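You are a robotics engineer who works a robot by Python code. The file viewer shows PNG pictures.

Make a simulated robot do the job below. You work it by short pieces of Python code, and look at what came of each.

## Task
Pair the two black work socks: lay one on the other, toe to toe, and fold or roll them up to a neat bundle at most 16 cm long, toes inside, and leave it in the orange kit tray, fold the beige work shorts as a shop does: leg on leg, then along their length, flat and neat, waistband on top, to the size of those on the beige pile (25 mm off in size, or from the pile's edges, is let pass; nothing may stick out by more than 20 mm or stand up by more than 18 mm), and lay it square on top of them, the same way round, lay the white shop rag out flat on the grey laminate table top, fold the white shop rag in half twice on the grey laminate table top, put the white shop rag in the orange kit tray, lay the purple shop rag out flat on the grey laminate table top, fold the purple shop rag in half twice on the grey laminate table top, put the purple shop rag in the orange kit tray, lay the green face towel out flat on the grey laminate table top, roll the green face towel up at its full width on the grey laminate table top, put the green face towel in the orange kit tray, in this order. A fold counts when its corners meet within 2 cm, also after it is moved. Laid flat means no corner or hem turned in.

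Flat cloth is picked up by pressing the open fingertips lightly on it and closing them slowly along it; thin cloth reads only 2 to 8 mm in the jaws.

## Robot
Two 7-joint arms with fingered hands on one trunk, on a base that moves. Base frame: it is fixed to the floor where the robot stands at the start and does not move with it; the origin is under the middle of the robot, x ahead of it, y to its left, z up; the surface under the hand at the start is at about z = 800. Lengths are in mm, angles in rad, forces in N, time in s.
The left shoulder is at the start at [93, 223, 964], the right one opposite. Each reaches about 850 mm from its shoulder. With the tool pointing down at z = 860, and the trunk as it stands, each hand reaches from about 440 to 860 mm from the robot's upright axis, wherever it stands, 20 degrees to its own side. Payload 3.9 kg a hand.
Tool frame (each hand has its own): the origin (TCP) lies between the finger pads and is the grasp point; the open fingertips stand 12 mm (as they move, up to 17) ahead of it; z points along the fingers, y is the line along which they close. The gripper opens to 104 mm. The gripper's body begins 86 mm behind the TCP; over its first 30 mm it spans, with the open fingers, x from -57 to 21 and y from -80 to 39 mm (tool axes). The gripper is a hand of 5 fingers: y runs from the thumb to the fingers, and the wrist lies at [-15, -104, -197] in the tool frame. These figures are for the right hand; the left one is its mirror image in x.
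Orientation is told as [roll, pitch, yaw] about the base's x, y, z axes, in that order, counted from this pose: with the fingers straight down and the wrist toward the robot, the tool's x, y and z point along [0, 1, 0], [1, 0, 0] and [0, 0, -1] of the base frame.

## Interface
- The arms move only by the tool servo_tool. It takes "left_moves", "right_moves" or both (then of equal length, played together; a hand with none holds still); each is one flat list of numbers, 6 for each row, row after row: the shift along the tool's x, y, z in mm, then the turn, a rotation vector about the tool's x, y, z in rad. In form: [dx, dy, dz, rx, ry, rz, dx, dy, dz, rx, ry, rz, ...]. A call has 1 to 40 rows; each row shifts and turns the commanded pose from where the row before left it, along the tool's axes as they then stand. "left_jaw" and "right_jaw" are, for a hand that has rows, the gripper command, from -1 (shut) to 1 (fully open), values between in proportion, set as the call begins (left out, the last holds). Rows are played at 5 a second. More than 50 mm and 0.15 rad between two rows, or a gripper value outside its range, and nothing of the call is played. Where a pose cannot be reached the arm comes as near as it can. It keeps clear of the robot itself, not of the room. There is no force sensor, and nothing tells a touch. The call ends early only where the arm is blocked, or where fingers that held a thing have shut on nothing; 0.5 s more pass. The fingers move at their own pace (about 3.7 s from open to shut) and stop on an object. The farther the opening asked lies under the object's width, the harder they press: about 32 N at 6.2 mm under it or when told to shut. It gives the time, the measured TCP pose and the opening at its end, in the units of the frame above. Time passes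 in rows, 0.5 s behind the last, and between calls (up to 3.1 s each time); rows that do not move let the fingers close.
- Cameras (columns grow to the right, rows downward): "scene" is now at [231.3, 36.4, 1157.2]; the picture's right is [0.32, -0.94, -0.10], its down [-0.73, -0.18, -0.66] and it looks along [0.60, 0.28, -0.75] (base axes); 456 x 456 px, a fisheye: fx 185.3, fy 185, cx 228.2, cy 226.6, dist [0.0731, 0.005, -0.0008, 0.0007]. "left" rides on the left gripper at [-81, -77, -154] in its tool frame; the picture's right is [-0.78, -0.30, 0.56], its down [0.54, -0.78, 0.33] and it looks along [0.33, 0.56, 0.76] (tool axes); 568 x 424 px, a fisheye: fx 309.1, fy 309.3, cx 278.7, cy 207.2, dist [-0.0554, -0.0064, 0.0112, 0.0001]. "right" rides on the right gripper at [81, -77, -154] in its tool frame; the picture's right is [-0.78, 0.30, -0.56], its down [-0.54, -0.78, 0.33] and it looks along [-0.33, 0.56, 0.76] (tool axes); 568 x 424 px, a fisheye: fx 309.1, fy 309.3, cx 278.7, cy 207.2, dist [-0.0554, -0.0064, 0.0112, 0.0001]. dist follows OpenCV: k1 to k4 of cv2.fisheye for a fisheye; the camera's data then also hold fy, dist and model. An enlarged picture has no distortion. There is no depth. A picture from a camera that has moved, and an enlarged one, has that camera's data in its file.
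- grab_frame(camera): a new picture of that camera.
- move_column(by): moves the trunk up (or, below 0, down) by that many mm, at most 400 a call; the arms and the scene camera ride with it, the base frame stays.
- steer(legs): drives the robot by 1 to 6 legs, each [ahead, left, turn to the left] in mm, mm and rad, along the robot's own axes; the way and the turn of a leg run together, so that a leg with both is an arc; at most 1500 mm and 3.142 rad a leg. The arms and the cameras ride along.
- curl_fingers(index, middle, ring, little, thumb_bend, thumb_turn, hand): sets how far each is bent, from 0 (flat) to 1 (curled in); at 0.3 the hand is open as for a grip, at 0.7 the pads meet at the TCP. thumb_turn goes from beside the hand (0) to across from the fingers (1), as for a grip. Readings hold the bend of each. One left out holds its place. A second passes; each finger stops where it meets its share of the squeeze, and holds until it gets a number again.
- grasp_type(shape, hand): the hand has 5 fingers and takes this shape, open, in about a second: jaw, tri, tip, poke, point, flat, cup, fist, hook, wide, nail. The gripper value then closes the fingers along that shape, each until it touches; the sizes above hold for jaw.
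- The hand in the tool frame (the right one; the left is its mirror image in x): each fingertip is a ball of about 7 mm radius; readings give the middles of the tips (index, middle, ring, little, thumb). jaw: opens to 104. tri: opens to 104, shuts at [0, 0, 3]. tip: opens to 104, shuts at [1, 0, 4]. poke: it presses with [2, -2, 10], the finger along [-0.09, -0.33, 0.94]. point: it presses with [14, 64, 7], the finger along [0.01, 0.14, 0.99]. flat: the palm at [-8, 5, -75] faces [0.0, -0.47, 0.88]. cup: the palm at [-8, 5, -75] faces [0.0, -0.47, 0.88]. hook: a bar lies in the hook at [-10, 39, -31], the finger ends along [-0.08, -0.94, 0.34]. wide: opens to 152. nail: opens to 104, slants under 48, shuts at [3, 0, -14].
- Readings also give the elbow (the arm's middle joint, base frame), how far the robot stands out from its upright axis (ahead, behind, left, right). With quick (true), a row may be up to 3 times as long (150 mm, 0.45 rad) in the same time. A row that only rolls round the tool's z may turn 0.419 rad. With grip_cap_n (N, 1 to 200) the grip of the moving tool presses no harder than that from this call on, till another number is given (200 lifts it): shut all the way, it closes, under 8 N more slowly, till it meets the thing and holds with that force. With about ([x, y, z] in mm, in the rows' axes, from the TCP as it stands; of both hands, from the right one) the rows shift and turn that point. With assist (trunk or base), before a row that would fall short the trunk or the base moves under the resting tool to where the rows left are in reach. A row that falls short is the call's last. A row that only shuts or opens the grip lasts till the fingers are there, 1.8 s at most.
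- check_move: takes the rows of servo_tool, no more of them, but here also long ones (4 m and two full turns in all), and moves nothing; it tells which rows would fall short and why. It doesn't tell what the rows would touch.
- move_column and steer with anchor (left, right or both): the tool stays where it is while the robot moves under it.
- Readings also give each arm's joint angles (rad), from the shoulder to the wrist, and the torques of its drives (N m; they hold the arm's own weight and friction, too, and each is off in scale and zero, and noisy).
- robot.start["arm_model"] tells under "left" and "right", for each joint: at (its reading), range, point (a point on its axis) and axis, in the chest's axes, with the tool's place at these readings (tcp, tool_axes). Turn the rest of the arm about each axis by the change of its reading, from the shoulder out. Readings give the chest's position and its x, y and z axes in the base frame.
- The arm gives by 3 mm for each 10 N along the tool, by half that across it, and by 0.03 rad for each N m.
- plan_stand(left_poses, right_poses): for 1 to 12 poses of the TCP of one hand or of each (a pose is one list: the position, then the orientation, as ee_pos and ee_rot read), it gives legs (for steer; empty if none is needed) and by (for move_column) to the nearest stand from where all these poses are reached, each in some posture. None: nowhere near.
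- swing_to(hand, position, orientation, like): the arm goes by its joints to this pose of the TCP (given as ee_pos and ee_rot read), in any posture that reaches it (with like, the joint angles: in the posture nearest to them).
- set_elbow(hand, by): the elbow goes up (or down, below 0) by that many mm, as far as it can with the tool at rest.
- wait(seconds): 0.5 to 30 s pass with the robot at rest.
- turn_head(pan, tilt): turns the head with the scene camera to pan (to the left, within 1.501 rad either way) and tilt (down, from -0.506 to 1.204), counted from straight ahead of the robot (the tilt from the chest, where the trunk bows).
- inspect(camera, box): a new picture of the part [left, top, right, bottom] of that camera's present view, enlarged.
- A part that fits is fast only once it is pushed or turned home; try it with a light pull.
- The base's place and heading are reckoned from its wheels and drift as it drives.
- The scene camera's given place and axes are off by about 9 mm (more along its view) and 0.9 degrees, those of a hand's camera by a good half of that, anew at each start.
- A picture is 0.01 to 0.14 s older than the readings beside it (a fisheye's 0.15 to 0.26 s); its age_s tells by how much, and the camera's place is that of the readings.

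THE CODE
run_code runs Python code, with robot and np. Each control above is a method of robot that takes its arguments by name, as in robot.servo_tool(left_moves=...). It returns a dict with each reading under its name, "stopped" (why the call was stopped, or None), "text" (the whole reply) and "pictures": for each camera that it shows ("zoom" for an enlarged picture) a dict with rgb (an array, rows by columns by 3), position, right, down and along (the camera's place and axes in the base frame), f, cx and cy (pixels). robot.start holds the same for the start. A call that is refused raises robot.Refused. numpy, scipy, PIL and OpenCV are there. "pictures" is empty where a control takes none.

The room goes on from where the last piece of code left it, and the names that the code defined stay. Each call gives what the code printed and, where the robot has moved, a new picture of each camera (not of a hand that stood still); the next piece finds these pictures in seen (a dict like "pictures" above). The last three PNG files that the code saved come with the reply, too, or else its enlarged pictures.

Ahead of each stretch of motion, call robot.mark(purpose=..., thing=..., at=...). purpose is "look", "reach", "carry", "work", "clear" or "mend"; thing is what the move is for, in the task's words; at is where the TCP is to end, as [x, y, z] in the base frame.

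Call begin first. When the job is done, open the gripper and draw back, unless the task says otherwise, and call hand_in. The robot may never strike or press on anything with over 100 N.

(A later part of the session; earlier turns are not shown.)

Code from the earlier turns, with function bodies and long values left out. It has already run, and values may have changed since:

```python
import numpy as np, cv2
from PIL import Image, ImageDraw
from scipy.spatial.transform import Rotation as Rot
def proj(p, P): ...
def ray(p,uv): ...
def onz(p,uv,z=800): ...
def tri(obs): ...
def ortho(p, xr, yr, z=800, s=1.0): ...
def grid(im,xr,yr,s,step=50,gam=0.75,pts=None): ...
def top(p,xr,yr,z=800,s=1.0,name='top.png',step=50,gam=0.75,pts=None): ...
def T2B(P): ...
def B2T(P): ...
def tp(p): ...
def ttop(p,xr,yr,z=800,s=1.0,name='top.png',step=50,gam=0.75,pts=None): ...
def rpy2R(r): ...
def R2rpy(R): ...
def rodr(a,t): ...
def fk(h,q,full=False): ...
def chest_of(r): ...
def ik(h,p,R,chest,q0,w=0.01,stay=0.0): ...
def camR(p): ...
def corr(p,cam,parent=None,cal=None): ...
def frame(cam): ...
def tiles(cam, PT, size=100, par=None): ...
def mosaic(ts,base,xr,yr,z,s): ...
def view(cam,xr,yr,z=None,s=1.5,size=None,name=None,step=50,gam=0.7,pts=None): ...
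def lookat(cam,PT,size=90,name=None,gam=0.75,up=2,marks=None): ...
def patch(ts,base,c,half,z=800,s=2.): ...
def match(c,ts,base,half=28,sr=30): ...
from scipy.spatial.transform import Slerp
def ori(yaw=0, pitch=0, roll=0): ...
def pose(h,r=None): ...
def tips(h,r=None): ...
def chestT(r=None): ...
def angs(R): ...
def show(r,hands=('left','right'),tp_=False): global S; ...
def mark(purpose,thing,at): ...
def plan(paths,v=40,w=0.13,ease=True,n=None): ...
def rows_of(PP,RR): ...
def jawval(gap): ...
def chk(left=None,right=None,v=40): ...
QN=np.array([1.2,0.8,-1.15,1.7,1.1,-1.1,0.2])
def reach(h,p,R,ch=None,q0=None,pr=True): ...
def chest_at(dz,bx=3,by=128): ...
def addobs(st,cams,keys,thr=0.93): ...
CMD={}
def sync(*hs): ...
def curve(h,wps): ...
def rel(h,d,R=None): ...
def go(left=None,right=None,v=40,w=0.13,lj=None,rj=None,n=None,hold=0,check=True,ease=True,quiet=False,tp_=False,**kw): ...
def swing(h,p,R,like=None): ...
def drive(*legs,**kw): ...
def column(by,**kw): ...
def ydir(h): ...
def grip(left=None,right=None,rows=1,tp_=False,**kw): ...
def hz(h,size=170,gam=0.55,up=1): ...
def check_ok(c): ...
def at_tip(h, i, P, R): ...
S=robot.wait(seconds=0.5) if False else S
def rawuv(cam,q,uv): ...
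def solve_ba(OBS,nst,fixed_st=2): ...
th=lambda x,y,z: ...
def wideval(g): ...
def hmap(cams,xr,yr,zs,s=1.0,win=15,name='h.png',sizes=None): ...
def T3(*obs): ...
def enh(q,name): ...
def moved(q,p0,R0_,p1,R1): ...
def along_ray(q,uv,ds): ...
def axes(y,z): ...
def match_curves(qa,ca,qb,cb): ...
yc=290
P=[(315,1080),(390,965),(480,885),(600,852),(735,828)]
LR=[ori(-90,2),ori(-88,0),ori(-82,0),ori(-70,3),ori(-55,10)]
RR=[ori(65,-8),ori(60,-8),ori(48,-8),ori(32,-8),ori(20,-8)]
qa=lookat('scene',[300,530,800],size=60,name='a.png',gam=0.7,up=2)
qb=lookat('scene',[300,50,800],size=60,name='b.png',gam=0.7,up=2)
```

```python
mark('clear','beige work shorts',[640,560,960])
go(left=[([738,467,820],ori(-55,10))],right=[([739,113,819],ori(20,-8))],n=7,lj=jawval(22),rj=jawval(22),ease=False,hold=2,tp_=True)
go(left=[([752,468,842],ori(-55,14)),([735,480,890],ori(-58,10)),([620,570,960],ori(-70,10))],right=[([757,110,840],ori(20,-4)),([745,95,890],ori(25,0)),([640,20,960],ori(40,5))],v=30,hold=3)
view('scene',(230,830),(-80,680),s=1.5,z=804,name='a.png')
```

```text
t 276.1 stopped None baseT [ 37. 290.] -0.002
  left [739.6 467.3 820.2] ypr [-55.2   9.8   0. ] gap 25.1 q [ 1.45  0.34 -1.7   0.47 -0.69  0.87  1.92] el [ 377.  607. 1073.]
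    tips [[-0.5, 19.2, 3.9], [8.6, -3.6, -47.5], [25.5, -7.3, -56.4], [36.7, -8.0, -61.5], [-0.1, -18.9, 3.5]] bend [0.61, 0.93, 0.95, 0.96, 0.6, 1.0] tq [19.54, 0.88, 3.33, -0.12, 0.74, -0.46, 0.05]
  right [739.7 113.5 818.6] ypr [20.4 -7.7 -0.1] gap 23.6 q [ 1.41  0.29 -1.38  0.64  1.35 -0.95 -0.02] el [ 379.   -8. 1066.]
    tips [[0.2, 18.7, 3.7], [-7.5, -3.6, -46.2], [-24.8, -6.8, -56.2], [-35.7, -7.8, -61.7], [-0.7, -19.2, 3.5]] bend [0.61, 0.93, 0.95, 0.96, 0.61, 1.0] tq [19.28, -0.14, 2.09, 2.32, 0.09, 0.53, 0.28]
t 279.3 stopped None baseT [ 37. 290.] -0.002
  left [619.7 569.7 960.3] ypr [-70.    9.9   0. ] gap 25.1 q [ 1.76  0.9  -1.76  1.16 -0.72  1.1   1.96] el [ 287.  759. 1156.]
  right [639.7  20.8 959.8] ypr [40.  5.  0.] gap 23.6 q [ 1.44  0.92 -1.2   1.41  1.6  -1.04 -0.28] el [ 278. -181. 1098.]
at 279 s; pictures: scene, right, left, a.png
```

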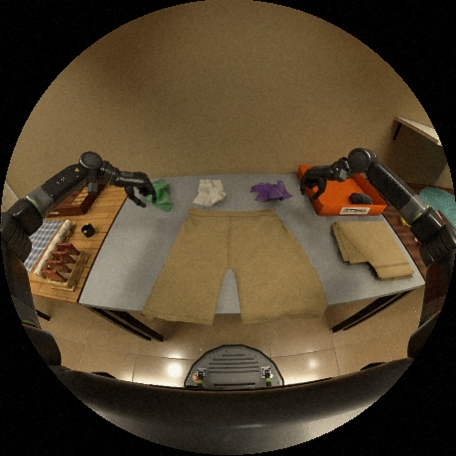

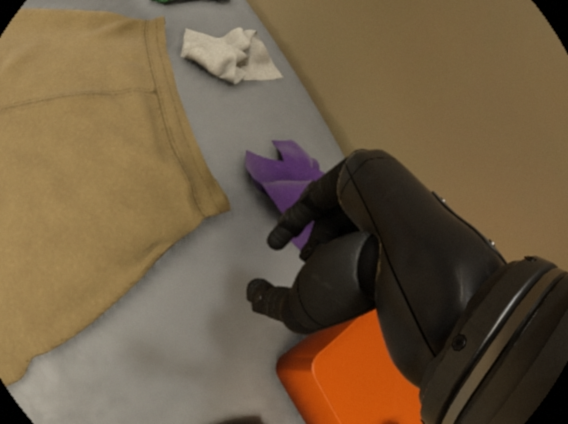

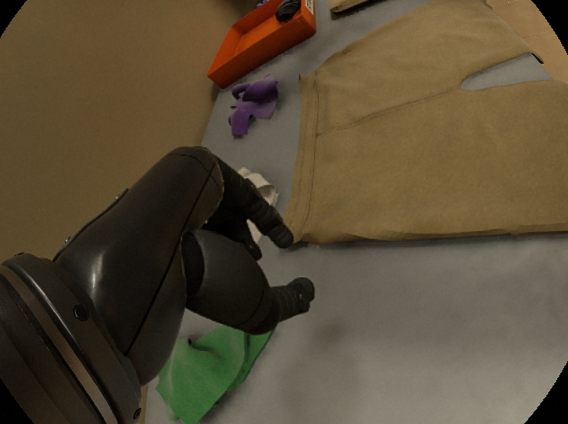

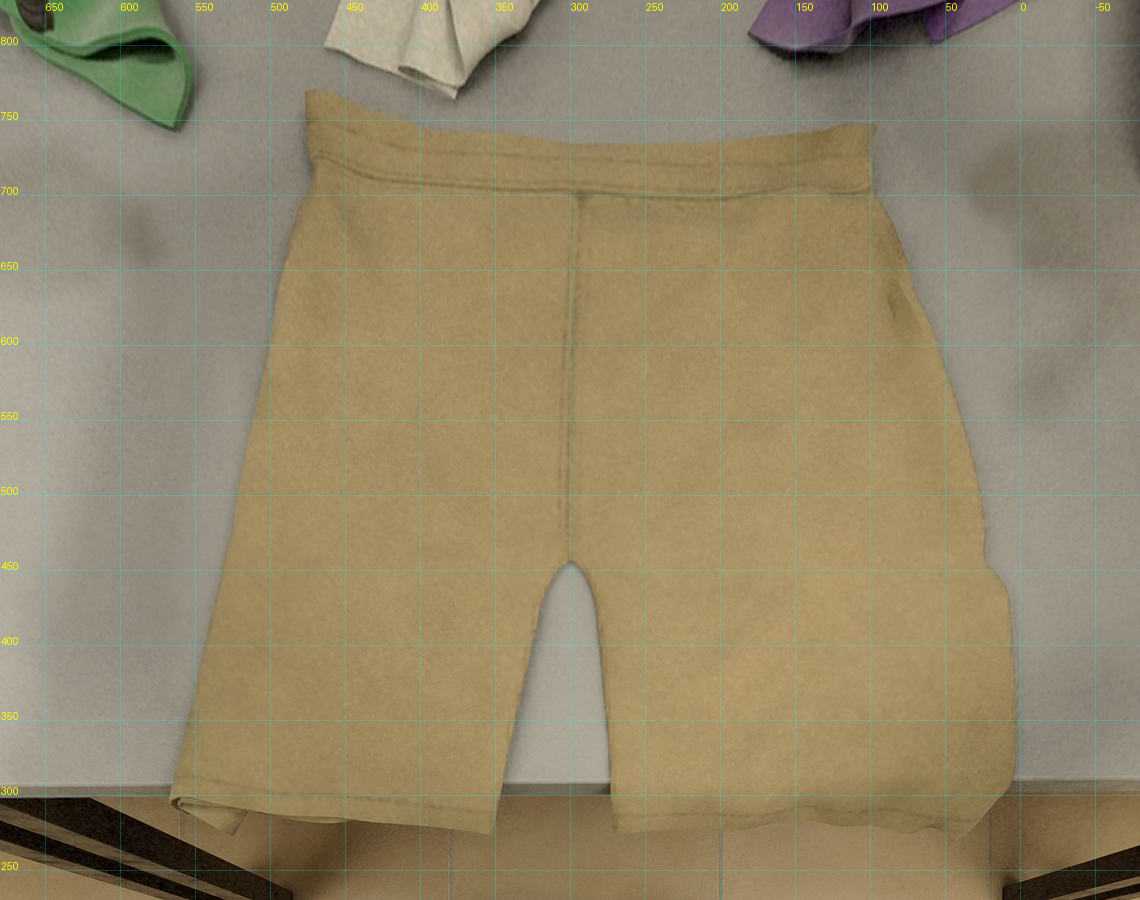

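```python
for R in(ori(-20,75),ori(-30,65),ori(-45,60)):
    for q0 in (S['left_joint angles'],QN,[0.,0.6,-0.3,2.0,0,0.8,0]):
        reach('left',[282,528,797],R,q0=q0)
for p,R in(([225,548,815],ori(-20,75)),([280,615,815],ori(-20,65))):
    for q0 in (S['left_joint angles'],QN): reach('left',p,R,q0=q0)
```

```text
left [282 528 797] [-20.  75.  -0.] q [-0.09  1.14 -1.32  1.89 -2.11 -1.54  2.51] err 0.0 0.0 el [ 49. 803. 983.]
left [282 528 797] [-20.  75.  -0.] q [-0.58  0.99 -0.67  1.89  0.8   1.3  -0.44] err 0.0 0.0 el [-33. 780. 974.]
left [282 528 797] [-20.  75.  -0.] q [-0.38  1.08 -0.95  1.89  0.92  1.41 -0.54] err 0.0 0.0 el [  7. 795. 980.]
left [282 528 797] [-30.  65.  -0.] q [ 1.96  2.54 -2.54  2.23 -0.24  0.75  0.95] err 103.7 0.21 el [-174.  709. 1037.]
left [282 528 797] [-30.  65.  -0.] q [-0.21  1.3  -1.15  1.99  1.    1.29 -0.49] err 0.0 0.0 el [  47.  823. 1031.]
left [282 528 797] [-30.  65.  -0.] q [-0.21  1.3  -1.15  1.99  1.    1.29 -0.49] err 0.0 0.0 el [  47.  823. 1031.]
left [282 528 797] [-45.  60.  -0.] q [-0.09  1.42 -1.18  1.97  0.83  1.14 -0.23] err 0.0 0.0 el [  66.  834. 1066.]
left [282 528 797] [-45.  60.  -0.] q [-0.09  1.42 -1.18  1.97  0.83  1.14 -0.23] err 0.0 0.0 el [  66.  834. 1066.]
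left [282 528 797] [-45.  60.  -0.] q [-0.09  1.42 -1.18  1.97  0.83  1.14 -0.23] err 0.0 0.0 el [  66.  834. 1066.]
left [225 548 815] [-20.  75.  -0.] q [-0.46  1.19 -1.06  1.93  0.89  1.6  -0.6 ] err 0.0 0.0 el [   8.  811. 1012.]
left [225 548 815] [-20.  75.  -0.] q [-0.46  1.19 -1.06  1.93  0.89  1.6  -0.6 ] err 0.0 0.0 el [   8.  811. 1012.]
left [280 615 815] [-20.  65.  -0.] q [-0.25  1.44 -1.2   1.97  1.15  1.53 -0.45] err 0.0 0.0 el [  58.  836. 1077.]
left [280 615 815] [-20.  65.  -0.] q [-0.76  0.06  0.62  1.97 -0.63  1.03  1.1 ] err 0.0 0.0 el [-161.  545.  904.]
at 279 s; pictures: none, as the robot has not moved
```

```python
mark('reach','beige work shorts',[282,528,797])
Lw=[([430,610,955],ori(-52,30)),([290,595,900],ori(-35,55)),([228,552,812],ori(-25,70))]
print(chk(left=Lw)['text'][:260])
go(left=Lw,lj=jawval(20),hold=3)
qa=lookat('scene',[285,530,800],size=60,name='a.png',gam=0.7,up=2)
qb=lookat('left',[285,530,800],size=150,name='b.png',gam=0.6,up=2)
```

```text
every row is in reach
left fingertips at the last pose, as now bent (base frame): [[36.0, 596.0, 828.0], [-18.0, 609.0, 823.0], [-26.0, 626.0, 823.0], [-31.0, 639.0, 825.0], [23.0, 597.0, 792.0]]
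t 284.5 stopped None baseT [ 37. 290.] -0.002
  left [228.4 552.1 811.3] ypr [-24.9  70.1   0. ] gap 17.2 q [ 0.62  1.23 -2.35  1.96  1.1   1.82 -0.74] el [ 121.  819. 1023.]
at 285 s; pictures: scene, left, a.png, b.png
```

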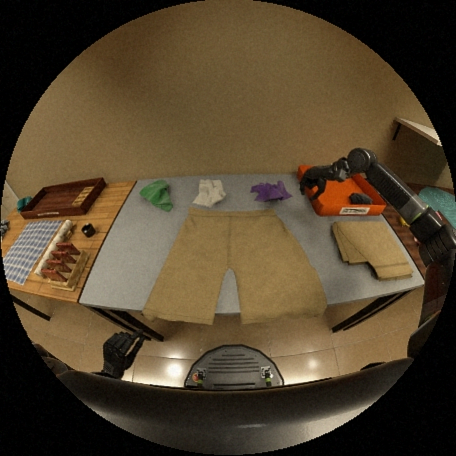

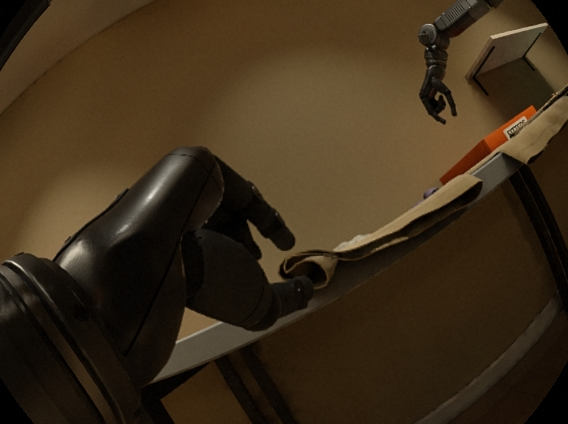

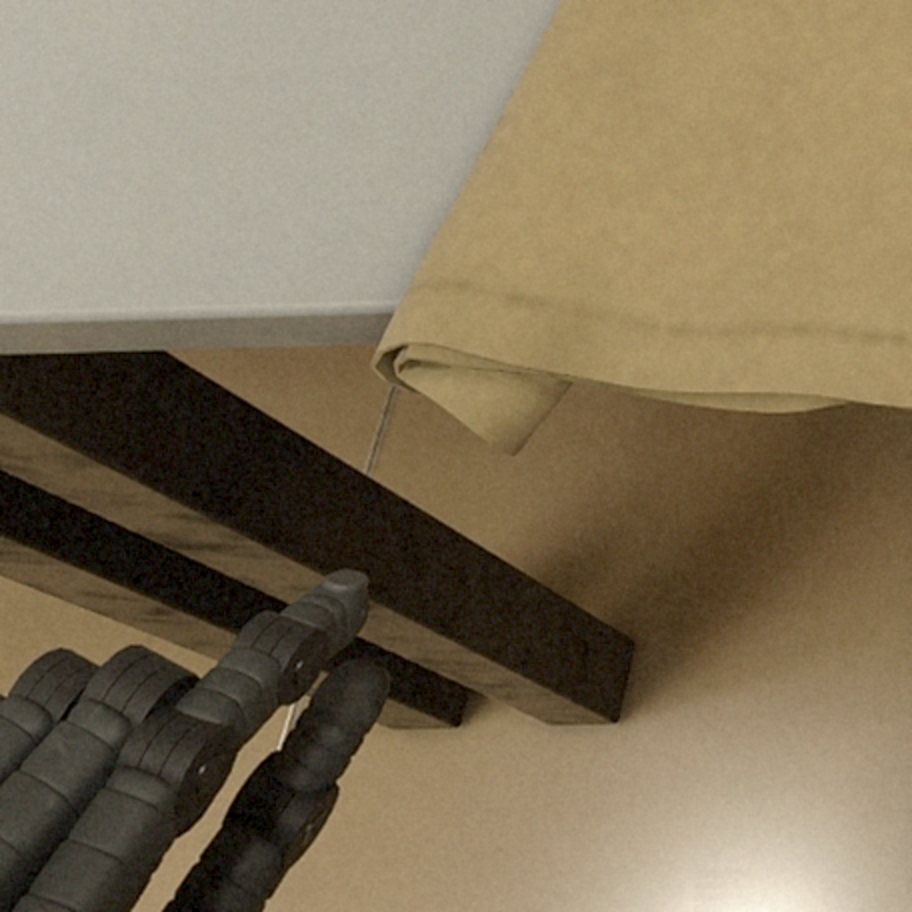

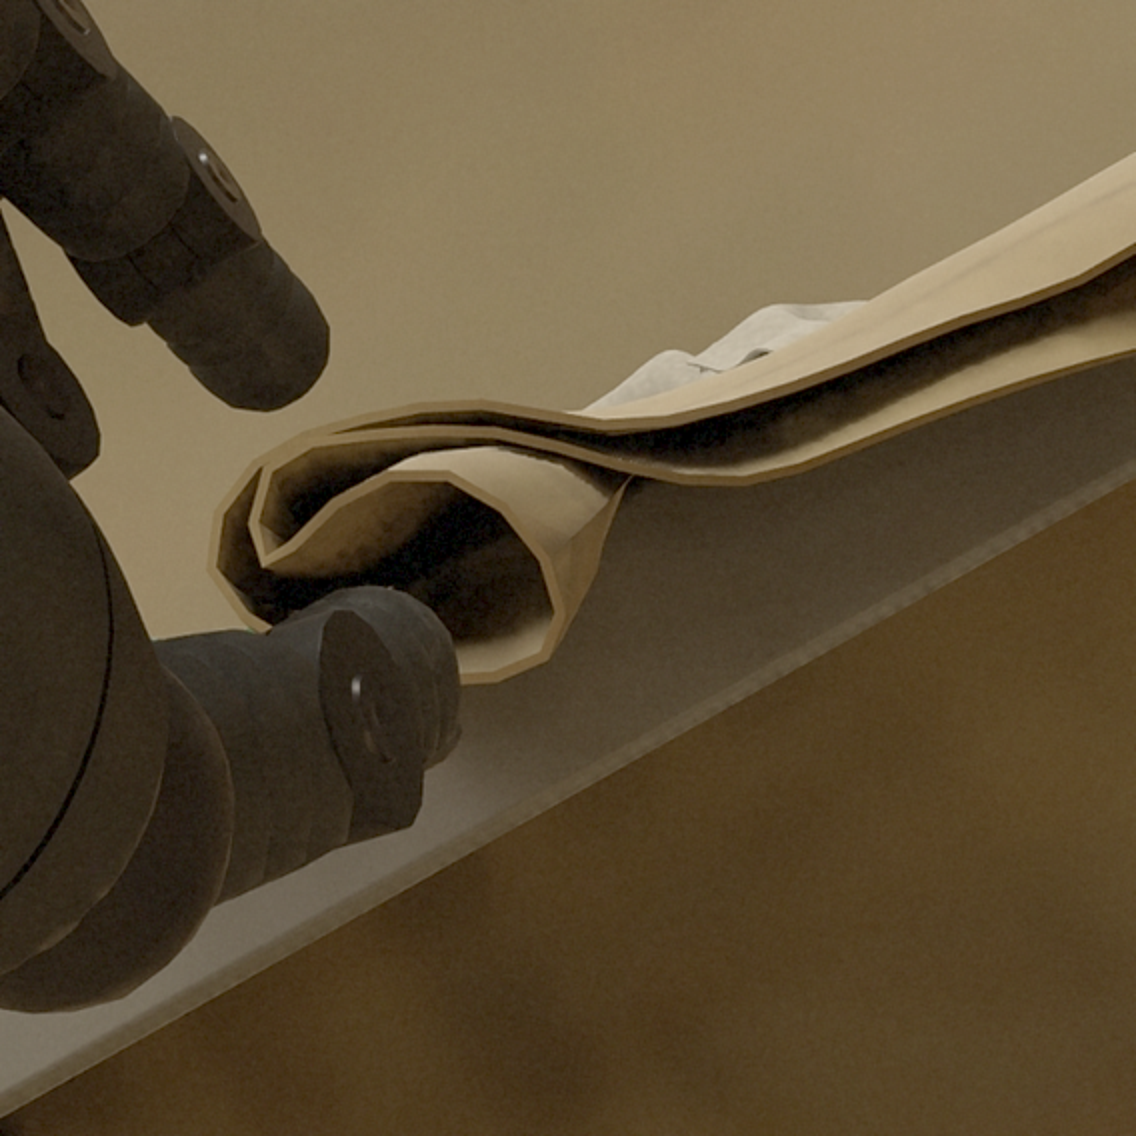

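```python
show(S,('left',))
T3((qa,(515,455)),(qb,(550,658))); T3((qa,(373,365)),(qb,(210,560))); T3((qa,(571,381)),(qb,(630,480)))
match_curves(qa,[(410,385),(440,405),(470,428),(495,446),(512,455)],qb,[(268,565),(330,510),(390,478),(450,478),(505,515),(545,560),(560,615),(550,658)])
match_curves(qa,[(420,385),(450,412),(480,437),(505,452)],qb,[(215,565),(260,625),(350,665),(460,680),(500,676),(550,658)])
match_curves(qa,[(420,343),(480,357),(550,374),(620,385)],qb,[(265,462),(320,430),(400,408),(480,405),(600,423),(700,415),(850,365)])
print(tips('left')[[0,4]])
```

```text
t 284.5 stopped None baseT [ 37. 290.] -0.002
  left [228.4 552.1 811.3] ypr [-24.9  70.1   0. ] gap 17.2 q [ 0.62  1.23 -2.35  1.96  1.1   1.82 -0.74] el [ 121.  819. 1023.]
[277.5 534.3 785.7] [1.9 1.9]
[290.9 563.2 814. ] [1.4 1.4]
[290.2 516.7 799.3] [0.5 0.5]
(410, 385) [314. 524.] [286.6 551.8 812.1] 0.0
(440, 405) [382. 482.] [282.  542.7 812.3] 0.1
(470, 428) [455. 482.] [277.8 535.6 808.1] 0.0
(495, 446) [524. 536.] [275.9 532.1 799.2] 0.0
(512, 455) [560. 614.] [276.3 532.1 789.8] 0.8
(420, 385) [342. 661.] [290.6 556.4 797.1] 0.1
(450, 412) [420. 675.] [285.7 549.3 791.6] 0.0
(480, 437) [500. 676.] [280.9 541.7 787.3] 0.0
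(505, 452) [550. 658.] [277.8 535.5 786.2] 0.7
(420, 343) [303. 440.] [293.3 547.8 822. ] 0.0
(480, 357) [421. 407.] [290.9 533.6 818.4] 0.0
(550, 374) [569. 418.] [289.4 519.1 808.8] 0.0
(620, 385) [714. 410.] [288.6 503.7 801.4] 0.0
[[237.3  548.27 825.66]
 [225.5  552.87 793.44]]
at 285 s; pictures: none, as the robot has not moved
```

```python
Rg=ori(-20,74)
mark('reach','beige work shorts',[287,541,791])
go(left=[([255,550,791],Rg),([274,545,789],Rg),([287,541,791],Rg)],lj=jawval(15),v=12,hold=2)
hz('left',size=130,gam=0.55)
grip(left=-1,tp_=True,grip_cap_n=18)
lookat('left',[287,541,795],size=130,name='b.png',gam=0.55,up=1); lookat('scene',[285,530,800],size=60,name='a.png',gam=0.7,up=1)
```

```text
t 286.4 stopped None baseT [ 37. 290.] -0.002
  left [288.2 540.6 790.1] ypr [-19.4  74.2  -0.5] gap 12.8 q [ 0.48  1.13 -2.02  1.87  1.21  1.76 -0.7 ] el [122. 804. 989.]
t 288.4 stopped None baseT [ 37. 290.] -0.002
  left [287.9 540.6 790.1] ypr [-19.4  74.3  -0.5] gap 0.0 q [ 0.48  1.13 -2.02  1.86  1.21  1.76 -0.7 ] el [122. 804. 989.]
    tips [[-2.0, 4.2, 4.2], [9.0, -3.9, -53.1], [24.8, -6.5, -61.9], [35.8, -6.5, -67.3], [-0.7, -4.6, 3.0]] bend [0.68, 0.97, 0.99, 1.0, 0.7, 1.0] tq [2.96, 6.23, 0.37, 4.11, -0.84, 1.13, 0.0]
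at 288 s; pictures: scene, left, z_left.png, b.png, a.png
```

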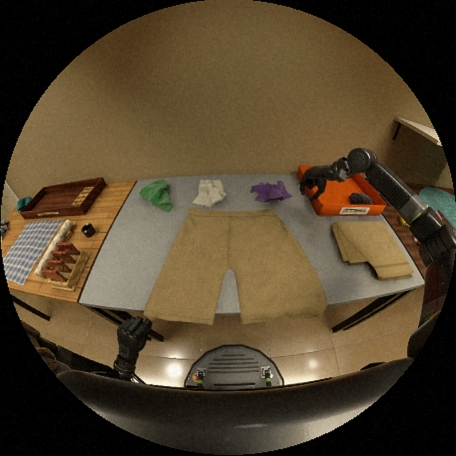

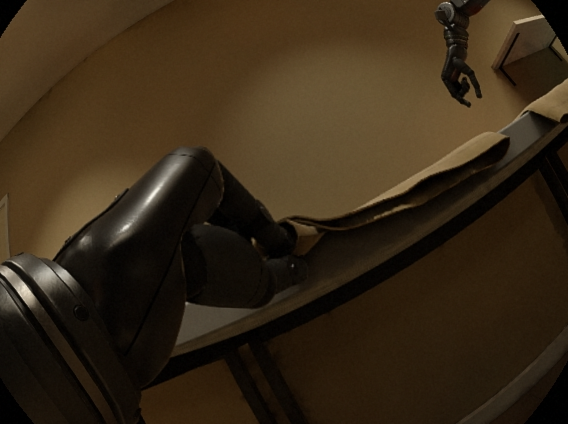

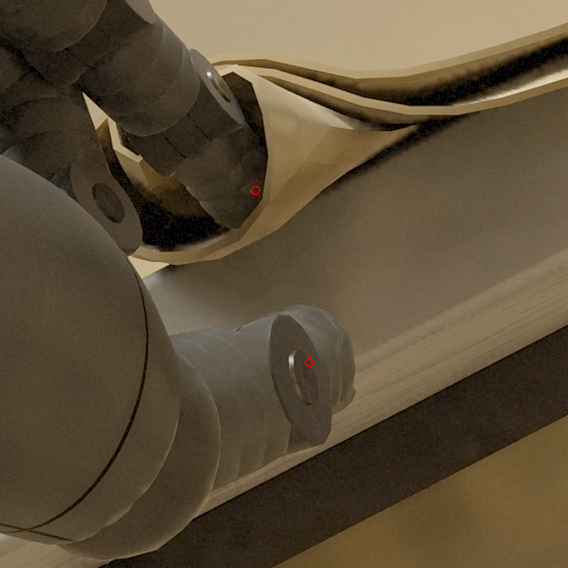

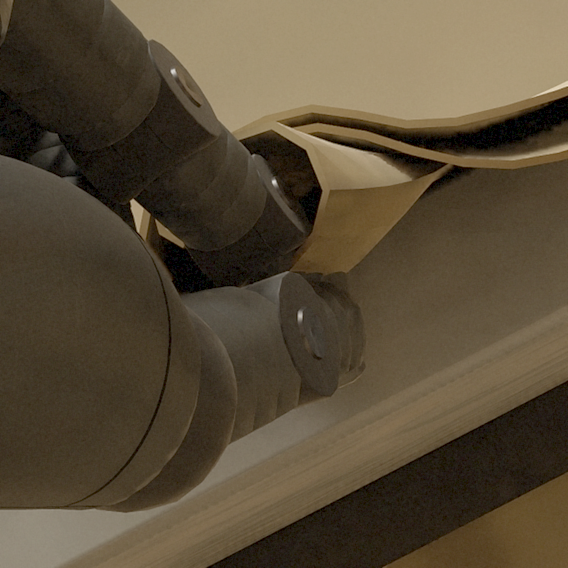

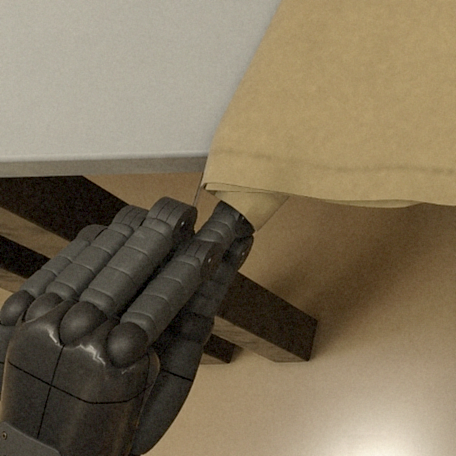

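```python
Re=axes([0,-1,0],[.7,0,-.7]); Rm=Slerp([0,1],Rot.from_matrix([CMD['left'][1],Re]))
Lw=[([278,572,795],Rm(0.2).as_matrix()),([280,598,840],Rm(0.55).as_matrix()),([305,592,925],Re)]
mark('work','beige work shorts',[305,592,925])
print(chk(left=Lw)['text'][:200])
go(left=Lw,v=20,w=0.11,hold=4)
view('scene',(230,830),(-80,700),s=1.4,z=804,name='a.png')
lookat('left',[450,560,830],size=330,name='b.png',gam=0.6,up=1)
```

```text
left hand would fall short: row 12, 13 (row 12: joint 4 at its end (1 is at the shoulder); short by 7.0 mm and 0.052 rad; the last pose is in reach with the trunk moved by 50.0 mm; with assist the rob
CHECK: left hand would fall short: row 14, 15 (row 14: joint 4 at its end (1 is at the shoulder); short by 9.0 mm and 0.052 rad; the last pose is in reach with the trunk moved by 50.0 mm; with assist the robot looks for a place from which the rows are in reach)
left fingertips at the last pose, as now bent (base frame): [[88.0, 657.0, 920.0], [54.0, 654.0, 969.0], [57.0, 658.0, 987.0], [61.0, 660.0, 998.0], [85.0, 666.0, 922.0]]
Traceback (most recent call last):
  File "code94", line 6, in <module>
    go(left=Lw,v=20,w=0.11,hold=4)
    ~~^^^^^^^^^^^^^^^^^^^^^^^^^^^^
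RuntimeError: not reachable
at 288 s; pictures: scene
```

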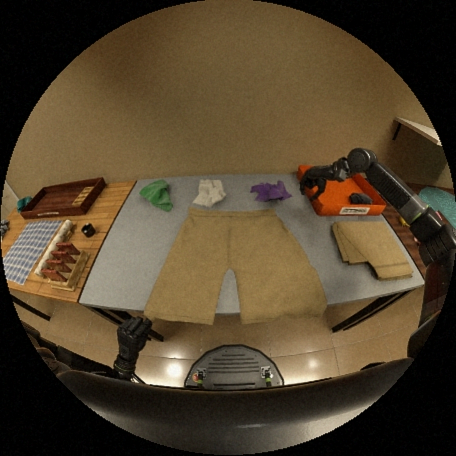

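```python
import os
import inspect as _i
show(S)
view('scene',(230,830),(-80,700),z=803,s=1.3,name='v.png',gam=0.9)
hz('left',size=260)
r=robot.grab_frame(camera='scene'); Image.fromarray(r['pictures']['scene']['rgb']).resize((912,912),Image.LANCZOS).save('sc.png')
```

```text
t 288.4 stopped None baseT [ 37. 290.] -0.002
  left [287.9 540.6 790.1] ypr [-19.4  74.3  -0.5] gap 0.0 q [ 0.48  1.13 -2.02  1.86  1.21  1.76 -0.7 ] el [122. 804. 989.]
  right [639.   20.8 960.3] ypr [40.   5.  -0.1] gap 23.6 q [ 1.44  0.92 -1.2   1.41  1.6  -1.04 -0.29] el [ 278. -181. 1098.]
at 288 s; pictures: v.png, z_left.png, sc.png
```

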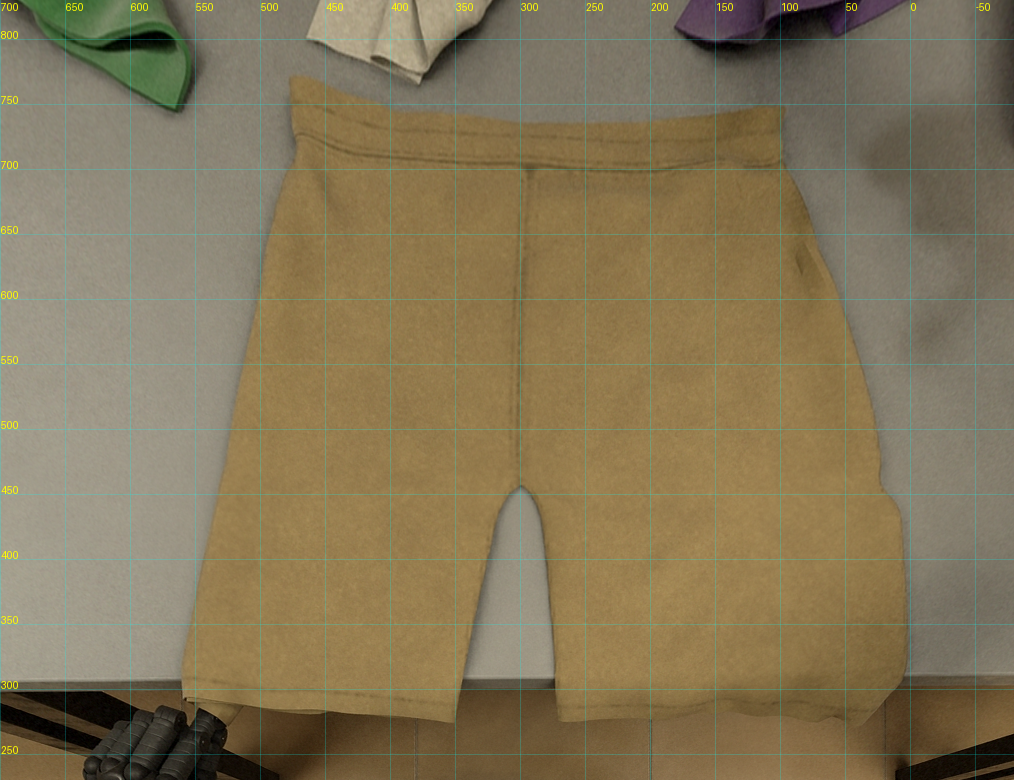

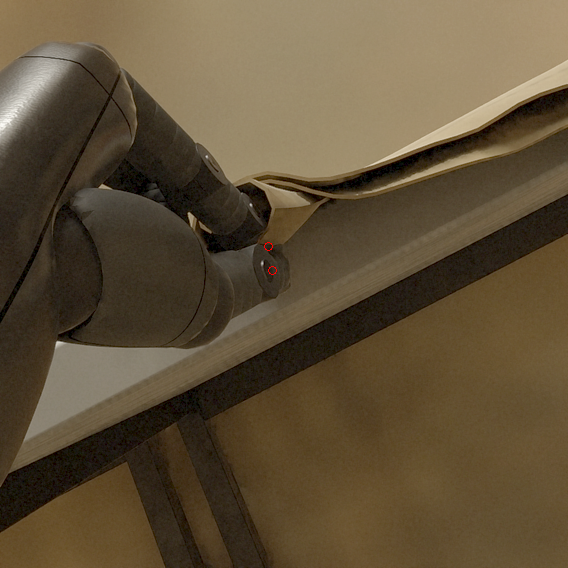

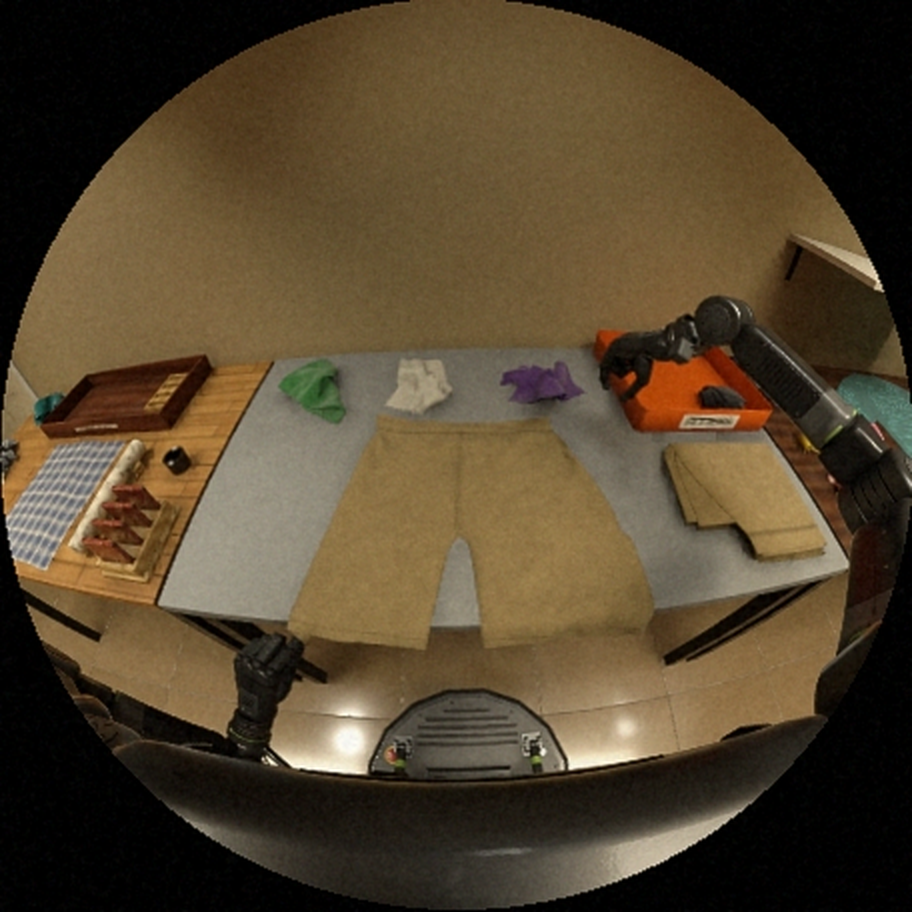

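```python
from scipy.spatial.transform import Slerp
R0L=CMD['left'][1].copy(); print(CMD['left'][0], R0L.round(2))
def mk(Re):
    sl=Slerp([0,1],Rot.from_matrix([R0L,Re])); return lambda t: sl(t).as_matrix()
for zdir,apex in [([.7,0,-.7],[300,610,880]),([.6,-.2,-.77],[300,610,880]),([.6,-.35,-.72],[305,605,890]),([.5,0,-.85],[305,605,890]),([.7,-.3,-.6],[305,610,880]),([.7,-.3,-.6],[320,610,900])]:
    z=np.array(zdir,float); z/=np.linalg.norm(z); y=np.array([0,-1,0.]); y-=z*(y@z)
    Re=axes(y,z); Rm=mk(Re)
    Lw=[([278,572,795],Rm(.2)),([282,602,835],Rm(.6)),(apex,Re)]
    print(zdir,apex,angs(Re).round(),chk(left=Lw)['text'][:260]); print()
```

```text
[287. 541. 791.] [[ 0.34  0.26  0.9 ]
 [ 0.94 -0.09 -0.33]
 [-0.    0.96 -0.28]]
[0.7, 0, -0.7] [300, 610, 880] [-90.  -0.  45.] every row is in reach
left fingertips at the last pose, as now bent (base frame): [[77.0, 673.0, 875.0], [43.0, 669.0, 924.0], [46.0, 673.0, 941.0], [50.0, 675.0, 953.0], [74.0, 681.0, 876.0]]

[0.6, -0.2, -0.77] [300, 610, 880] [-97.   9.  38.] every row is in reach
left fingertips at the last pose, as now bent (base frame): [[76.0, 672.0, 875.0], [45.0, 681.0, 926.0], [51.0, 688.0, 942.0], [56.0, 691.0, 953.0], [74.0, 681.0, 875.0]]

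[0.6, -0.35, -0.72] [305, 605, 890] [-103.   16.   42.] every row is in reach
left fingertips at the last pose, as now bent (base frame): [[82.0, 668.0, 886.0], [49.0, 686.0, 932.0], [54.0, 694.0, 948.0], [59.0, 698.0, 959.0], [81.0, 677.0, 885.0]]

[0.5, 0, -0.85] [305, 605, 890] [-90.  -0.  30.] every row is in reach
left fingertips at the last pose, as now bent (base frame): [[82.0, 669.0, 885.0], [61.0, 670.0, 940.0], [68.0, 676.0, 956.0], [75.0, 678.0, 966.0], [79.0, 678.0, 886.0]]

[0.7, -0.3, -0.6] [305, 610, 880] [-104.   12.   51.] every row is in reach
left fingertips at the last pose, as now bent (base frame): [[81.0, 673.0, 876.0], [41.0, 686.0, 918.0], [44.0, 693.0, 935.0], [47.0, 696.0, 947.0], [80.0, 682.0, 875.0]]

[0.7, -0.3, -0.6] [320, 610, 900] [-104.   12.   51.] every row is in reach
left fingertips at the last pose, as now bent (base frame): [[95.0, 678.0, 896.0], [55.0, 691.0, 939.0], [58.0, 698.0, 956.0], [60.0, 701.0, 967.0], [94.0, 687.0, 896.0]]
at 288 s; pictures: scene
```

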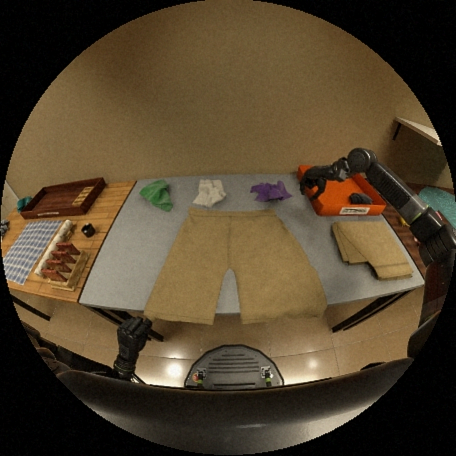

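```python
z=np.array([.6,-.35,-.72]); z/=np.linalg.norm(z); y=np.array([0,-1,0.]); y-=z*(y@z)
Re=axes(y,z); Rm=mk(Re)
mark('work','beige work shorts',[308,603,895])
go(left=[([278,572,795],Rm(.2)),([282,602,835],Rm(.6)),([308,603,895],Re)],v=25,hold=3)
view('scene',(230,830),(-80,700),z=803,s=1.3,name='v.png',gam=0.9)
hz('left',size=400)
```

```text
t 291.9 stopped None baseT [ 37. 290.] -0.002
  left [309.2 603.3 894.3] ypr [-103.3   15.5   41.7] gap 0.0 q [ 0.69  1.96 -1.35  2.2   0.    0.75  0.15] el [  10.  825. 1225.]
at 292 s; pictures: scene, left, v.png, z_left.png
```

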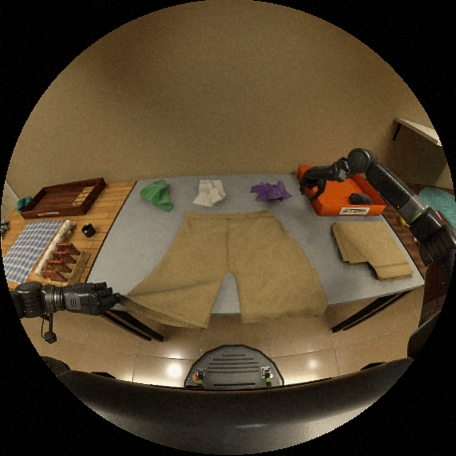

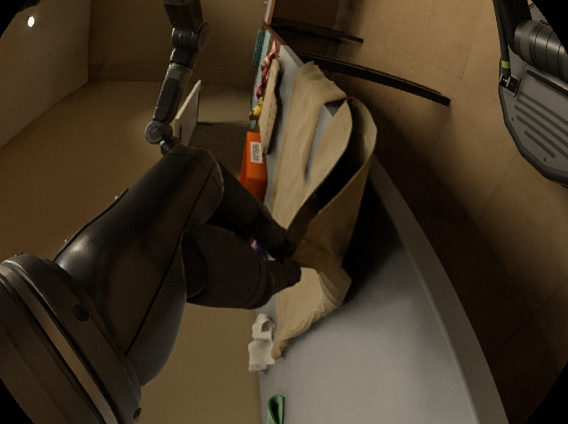

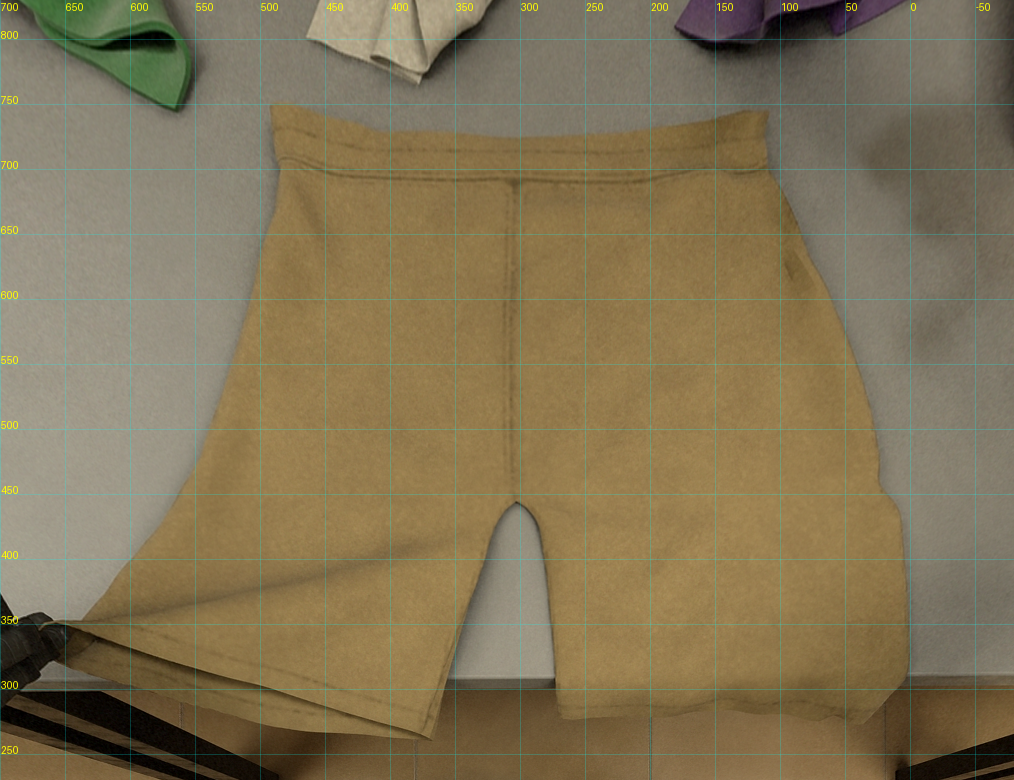

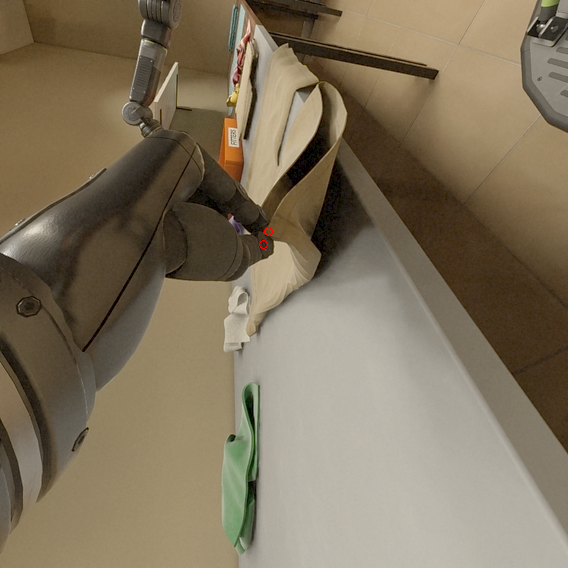

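```python
qa=lookat('left',[450,540,820],size=170,name='a.png',gam=0.7,up=2)
qb=lookat('scene',[380,560,840],size=90,name='b.png',gam=0.8,up=2)
qc=lookat('right',[450,500,820],size=200,name='c.png',gam=0.8,up=2)
```

```text
at 292 s; pictures: a.png, b.png, c.png
```

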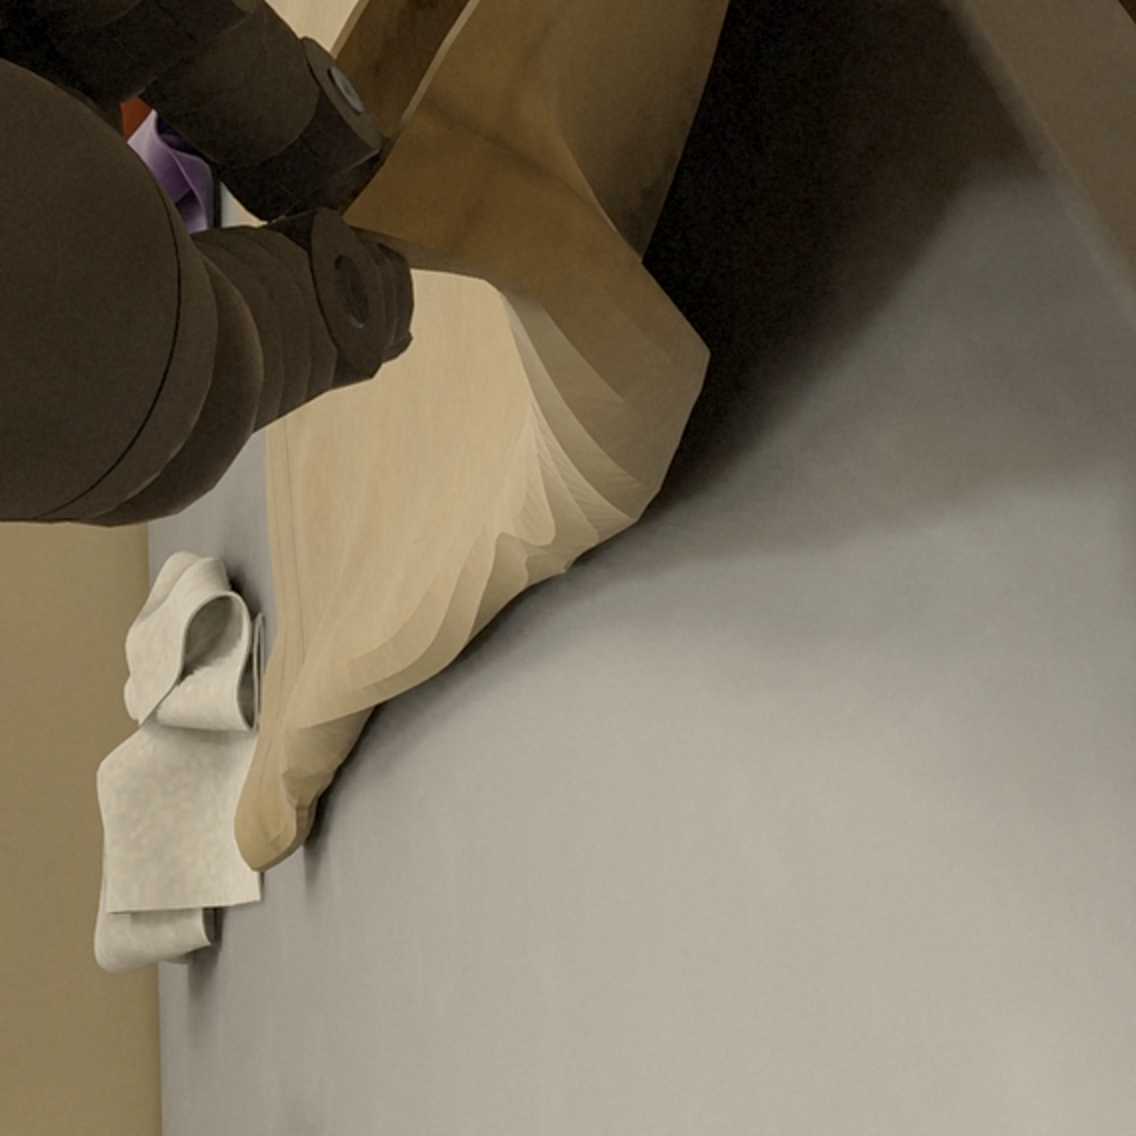

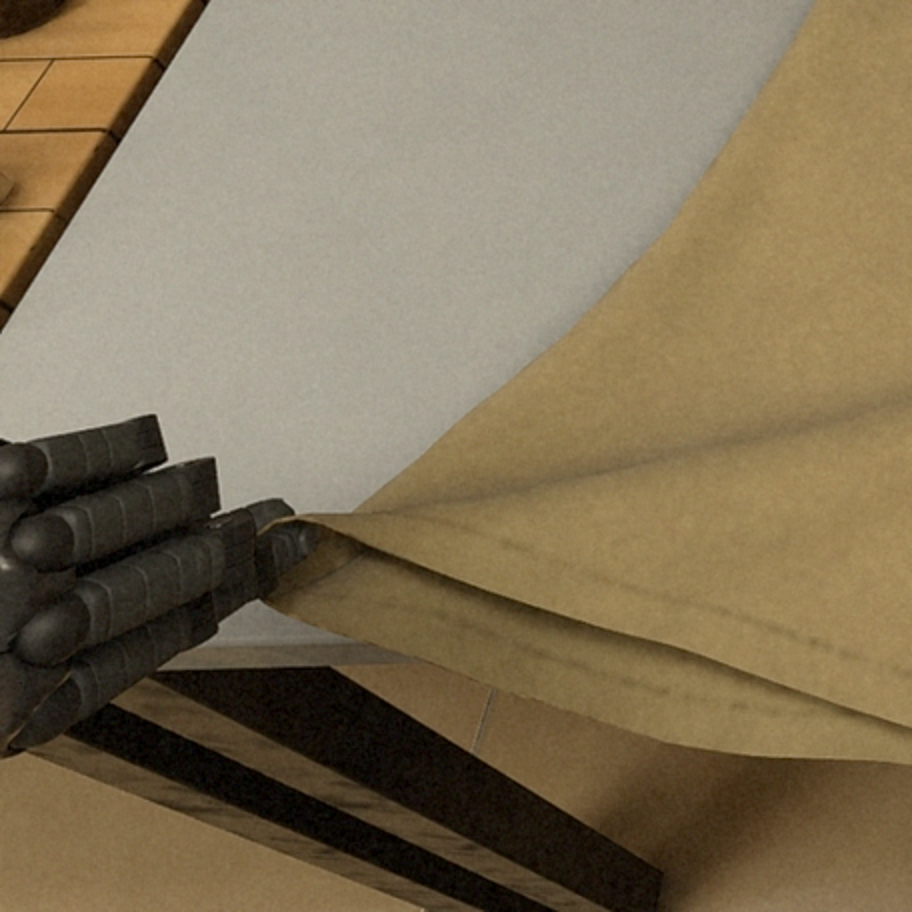

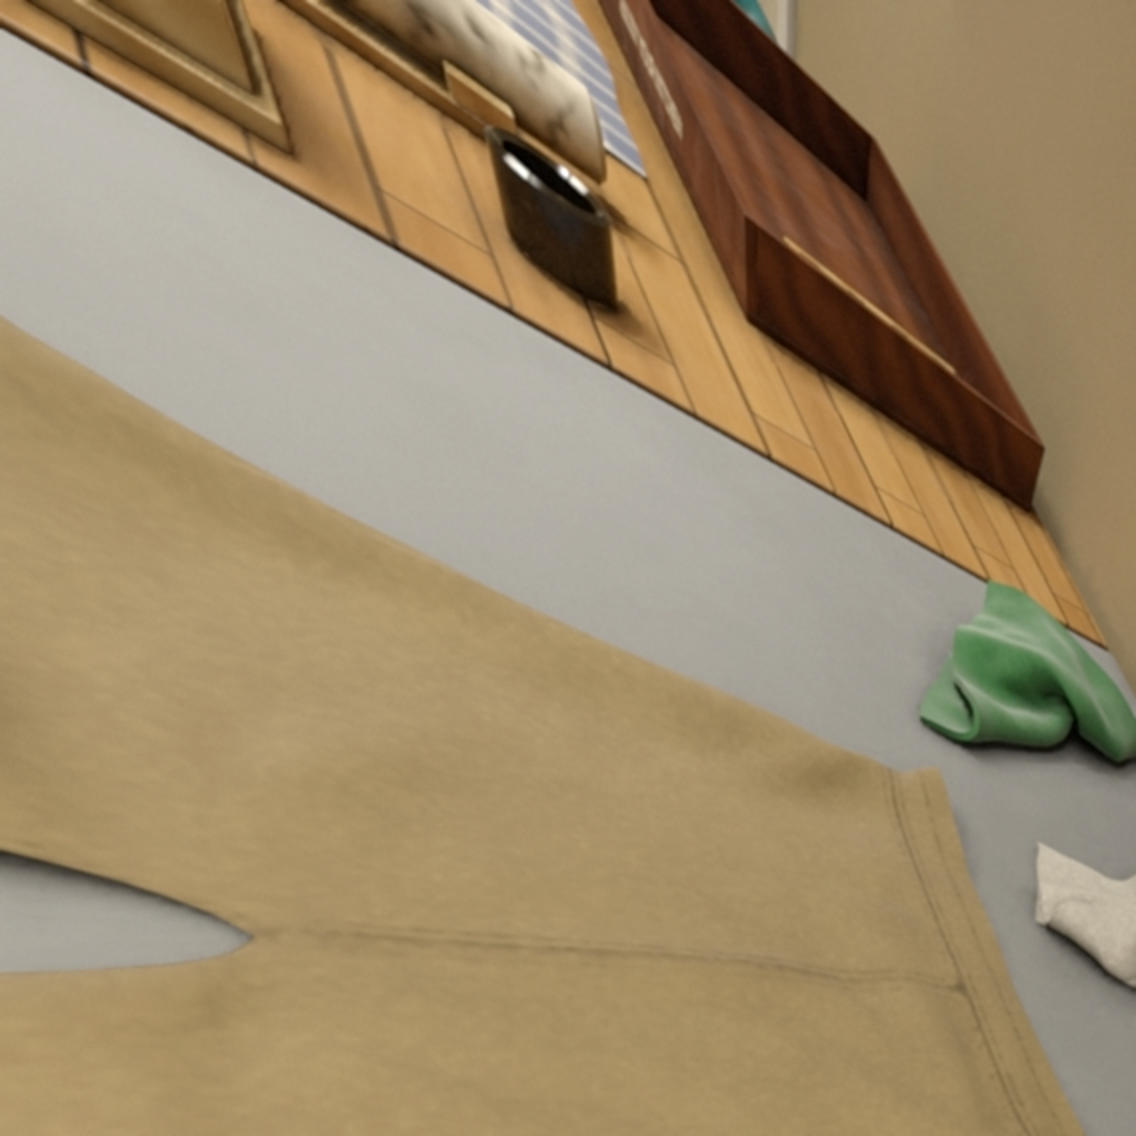

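```python
def hand(z,y):
    z=np.array(z,float); z/=np.linalg.norm(z); y=np.array(y,float); y=y-z*(y@z); return axes(y,z)
Ra=hand([.45,-.5,-.74],[-.3,-1,0])
Lw=[([322,575,970],hand([.53,-.42,-.73],[-.15,-1,0])),([345,535,1040],Ra)]
print(chk(left=Lw)['text'][:200])
mark('work','beige work shorts',[345,535,1040])
go(left=Lw,v=30,hold=3)
view('scene',(230,830),(-80,700),z=803,s=1.3,name='v.png',gam=0.9)
qa=lookat('left',[550,520,880],size=260,name='a.png',gam=0.7,up=2)
```

```text
every row is in reach
left fingertips at the last pose, as now bent (base frame): [[142.0, 617.0, 1036.0], [114.0, 642.0, 1087.0], [123.0, 646.0, 1102.0], [129.0, 650.0, 1113.0], [147.0, 624.0, 1039.0
t 293.9 stopped None baseT [ 37. 290.] -0.002
  left [ 345.9  535.2 1039.4] ypr [-119.4   16.2   39.9] gap 0.0 q [ 0.53  1.9  -0.55  2.2  -0.17  1.    0.83] el [  42.  828. 1230.]
at 294 s; pictures: scene, left, v.png, a.png
```

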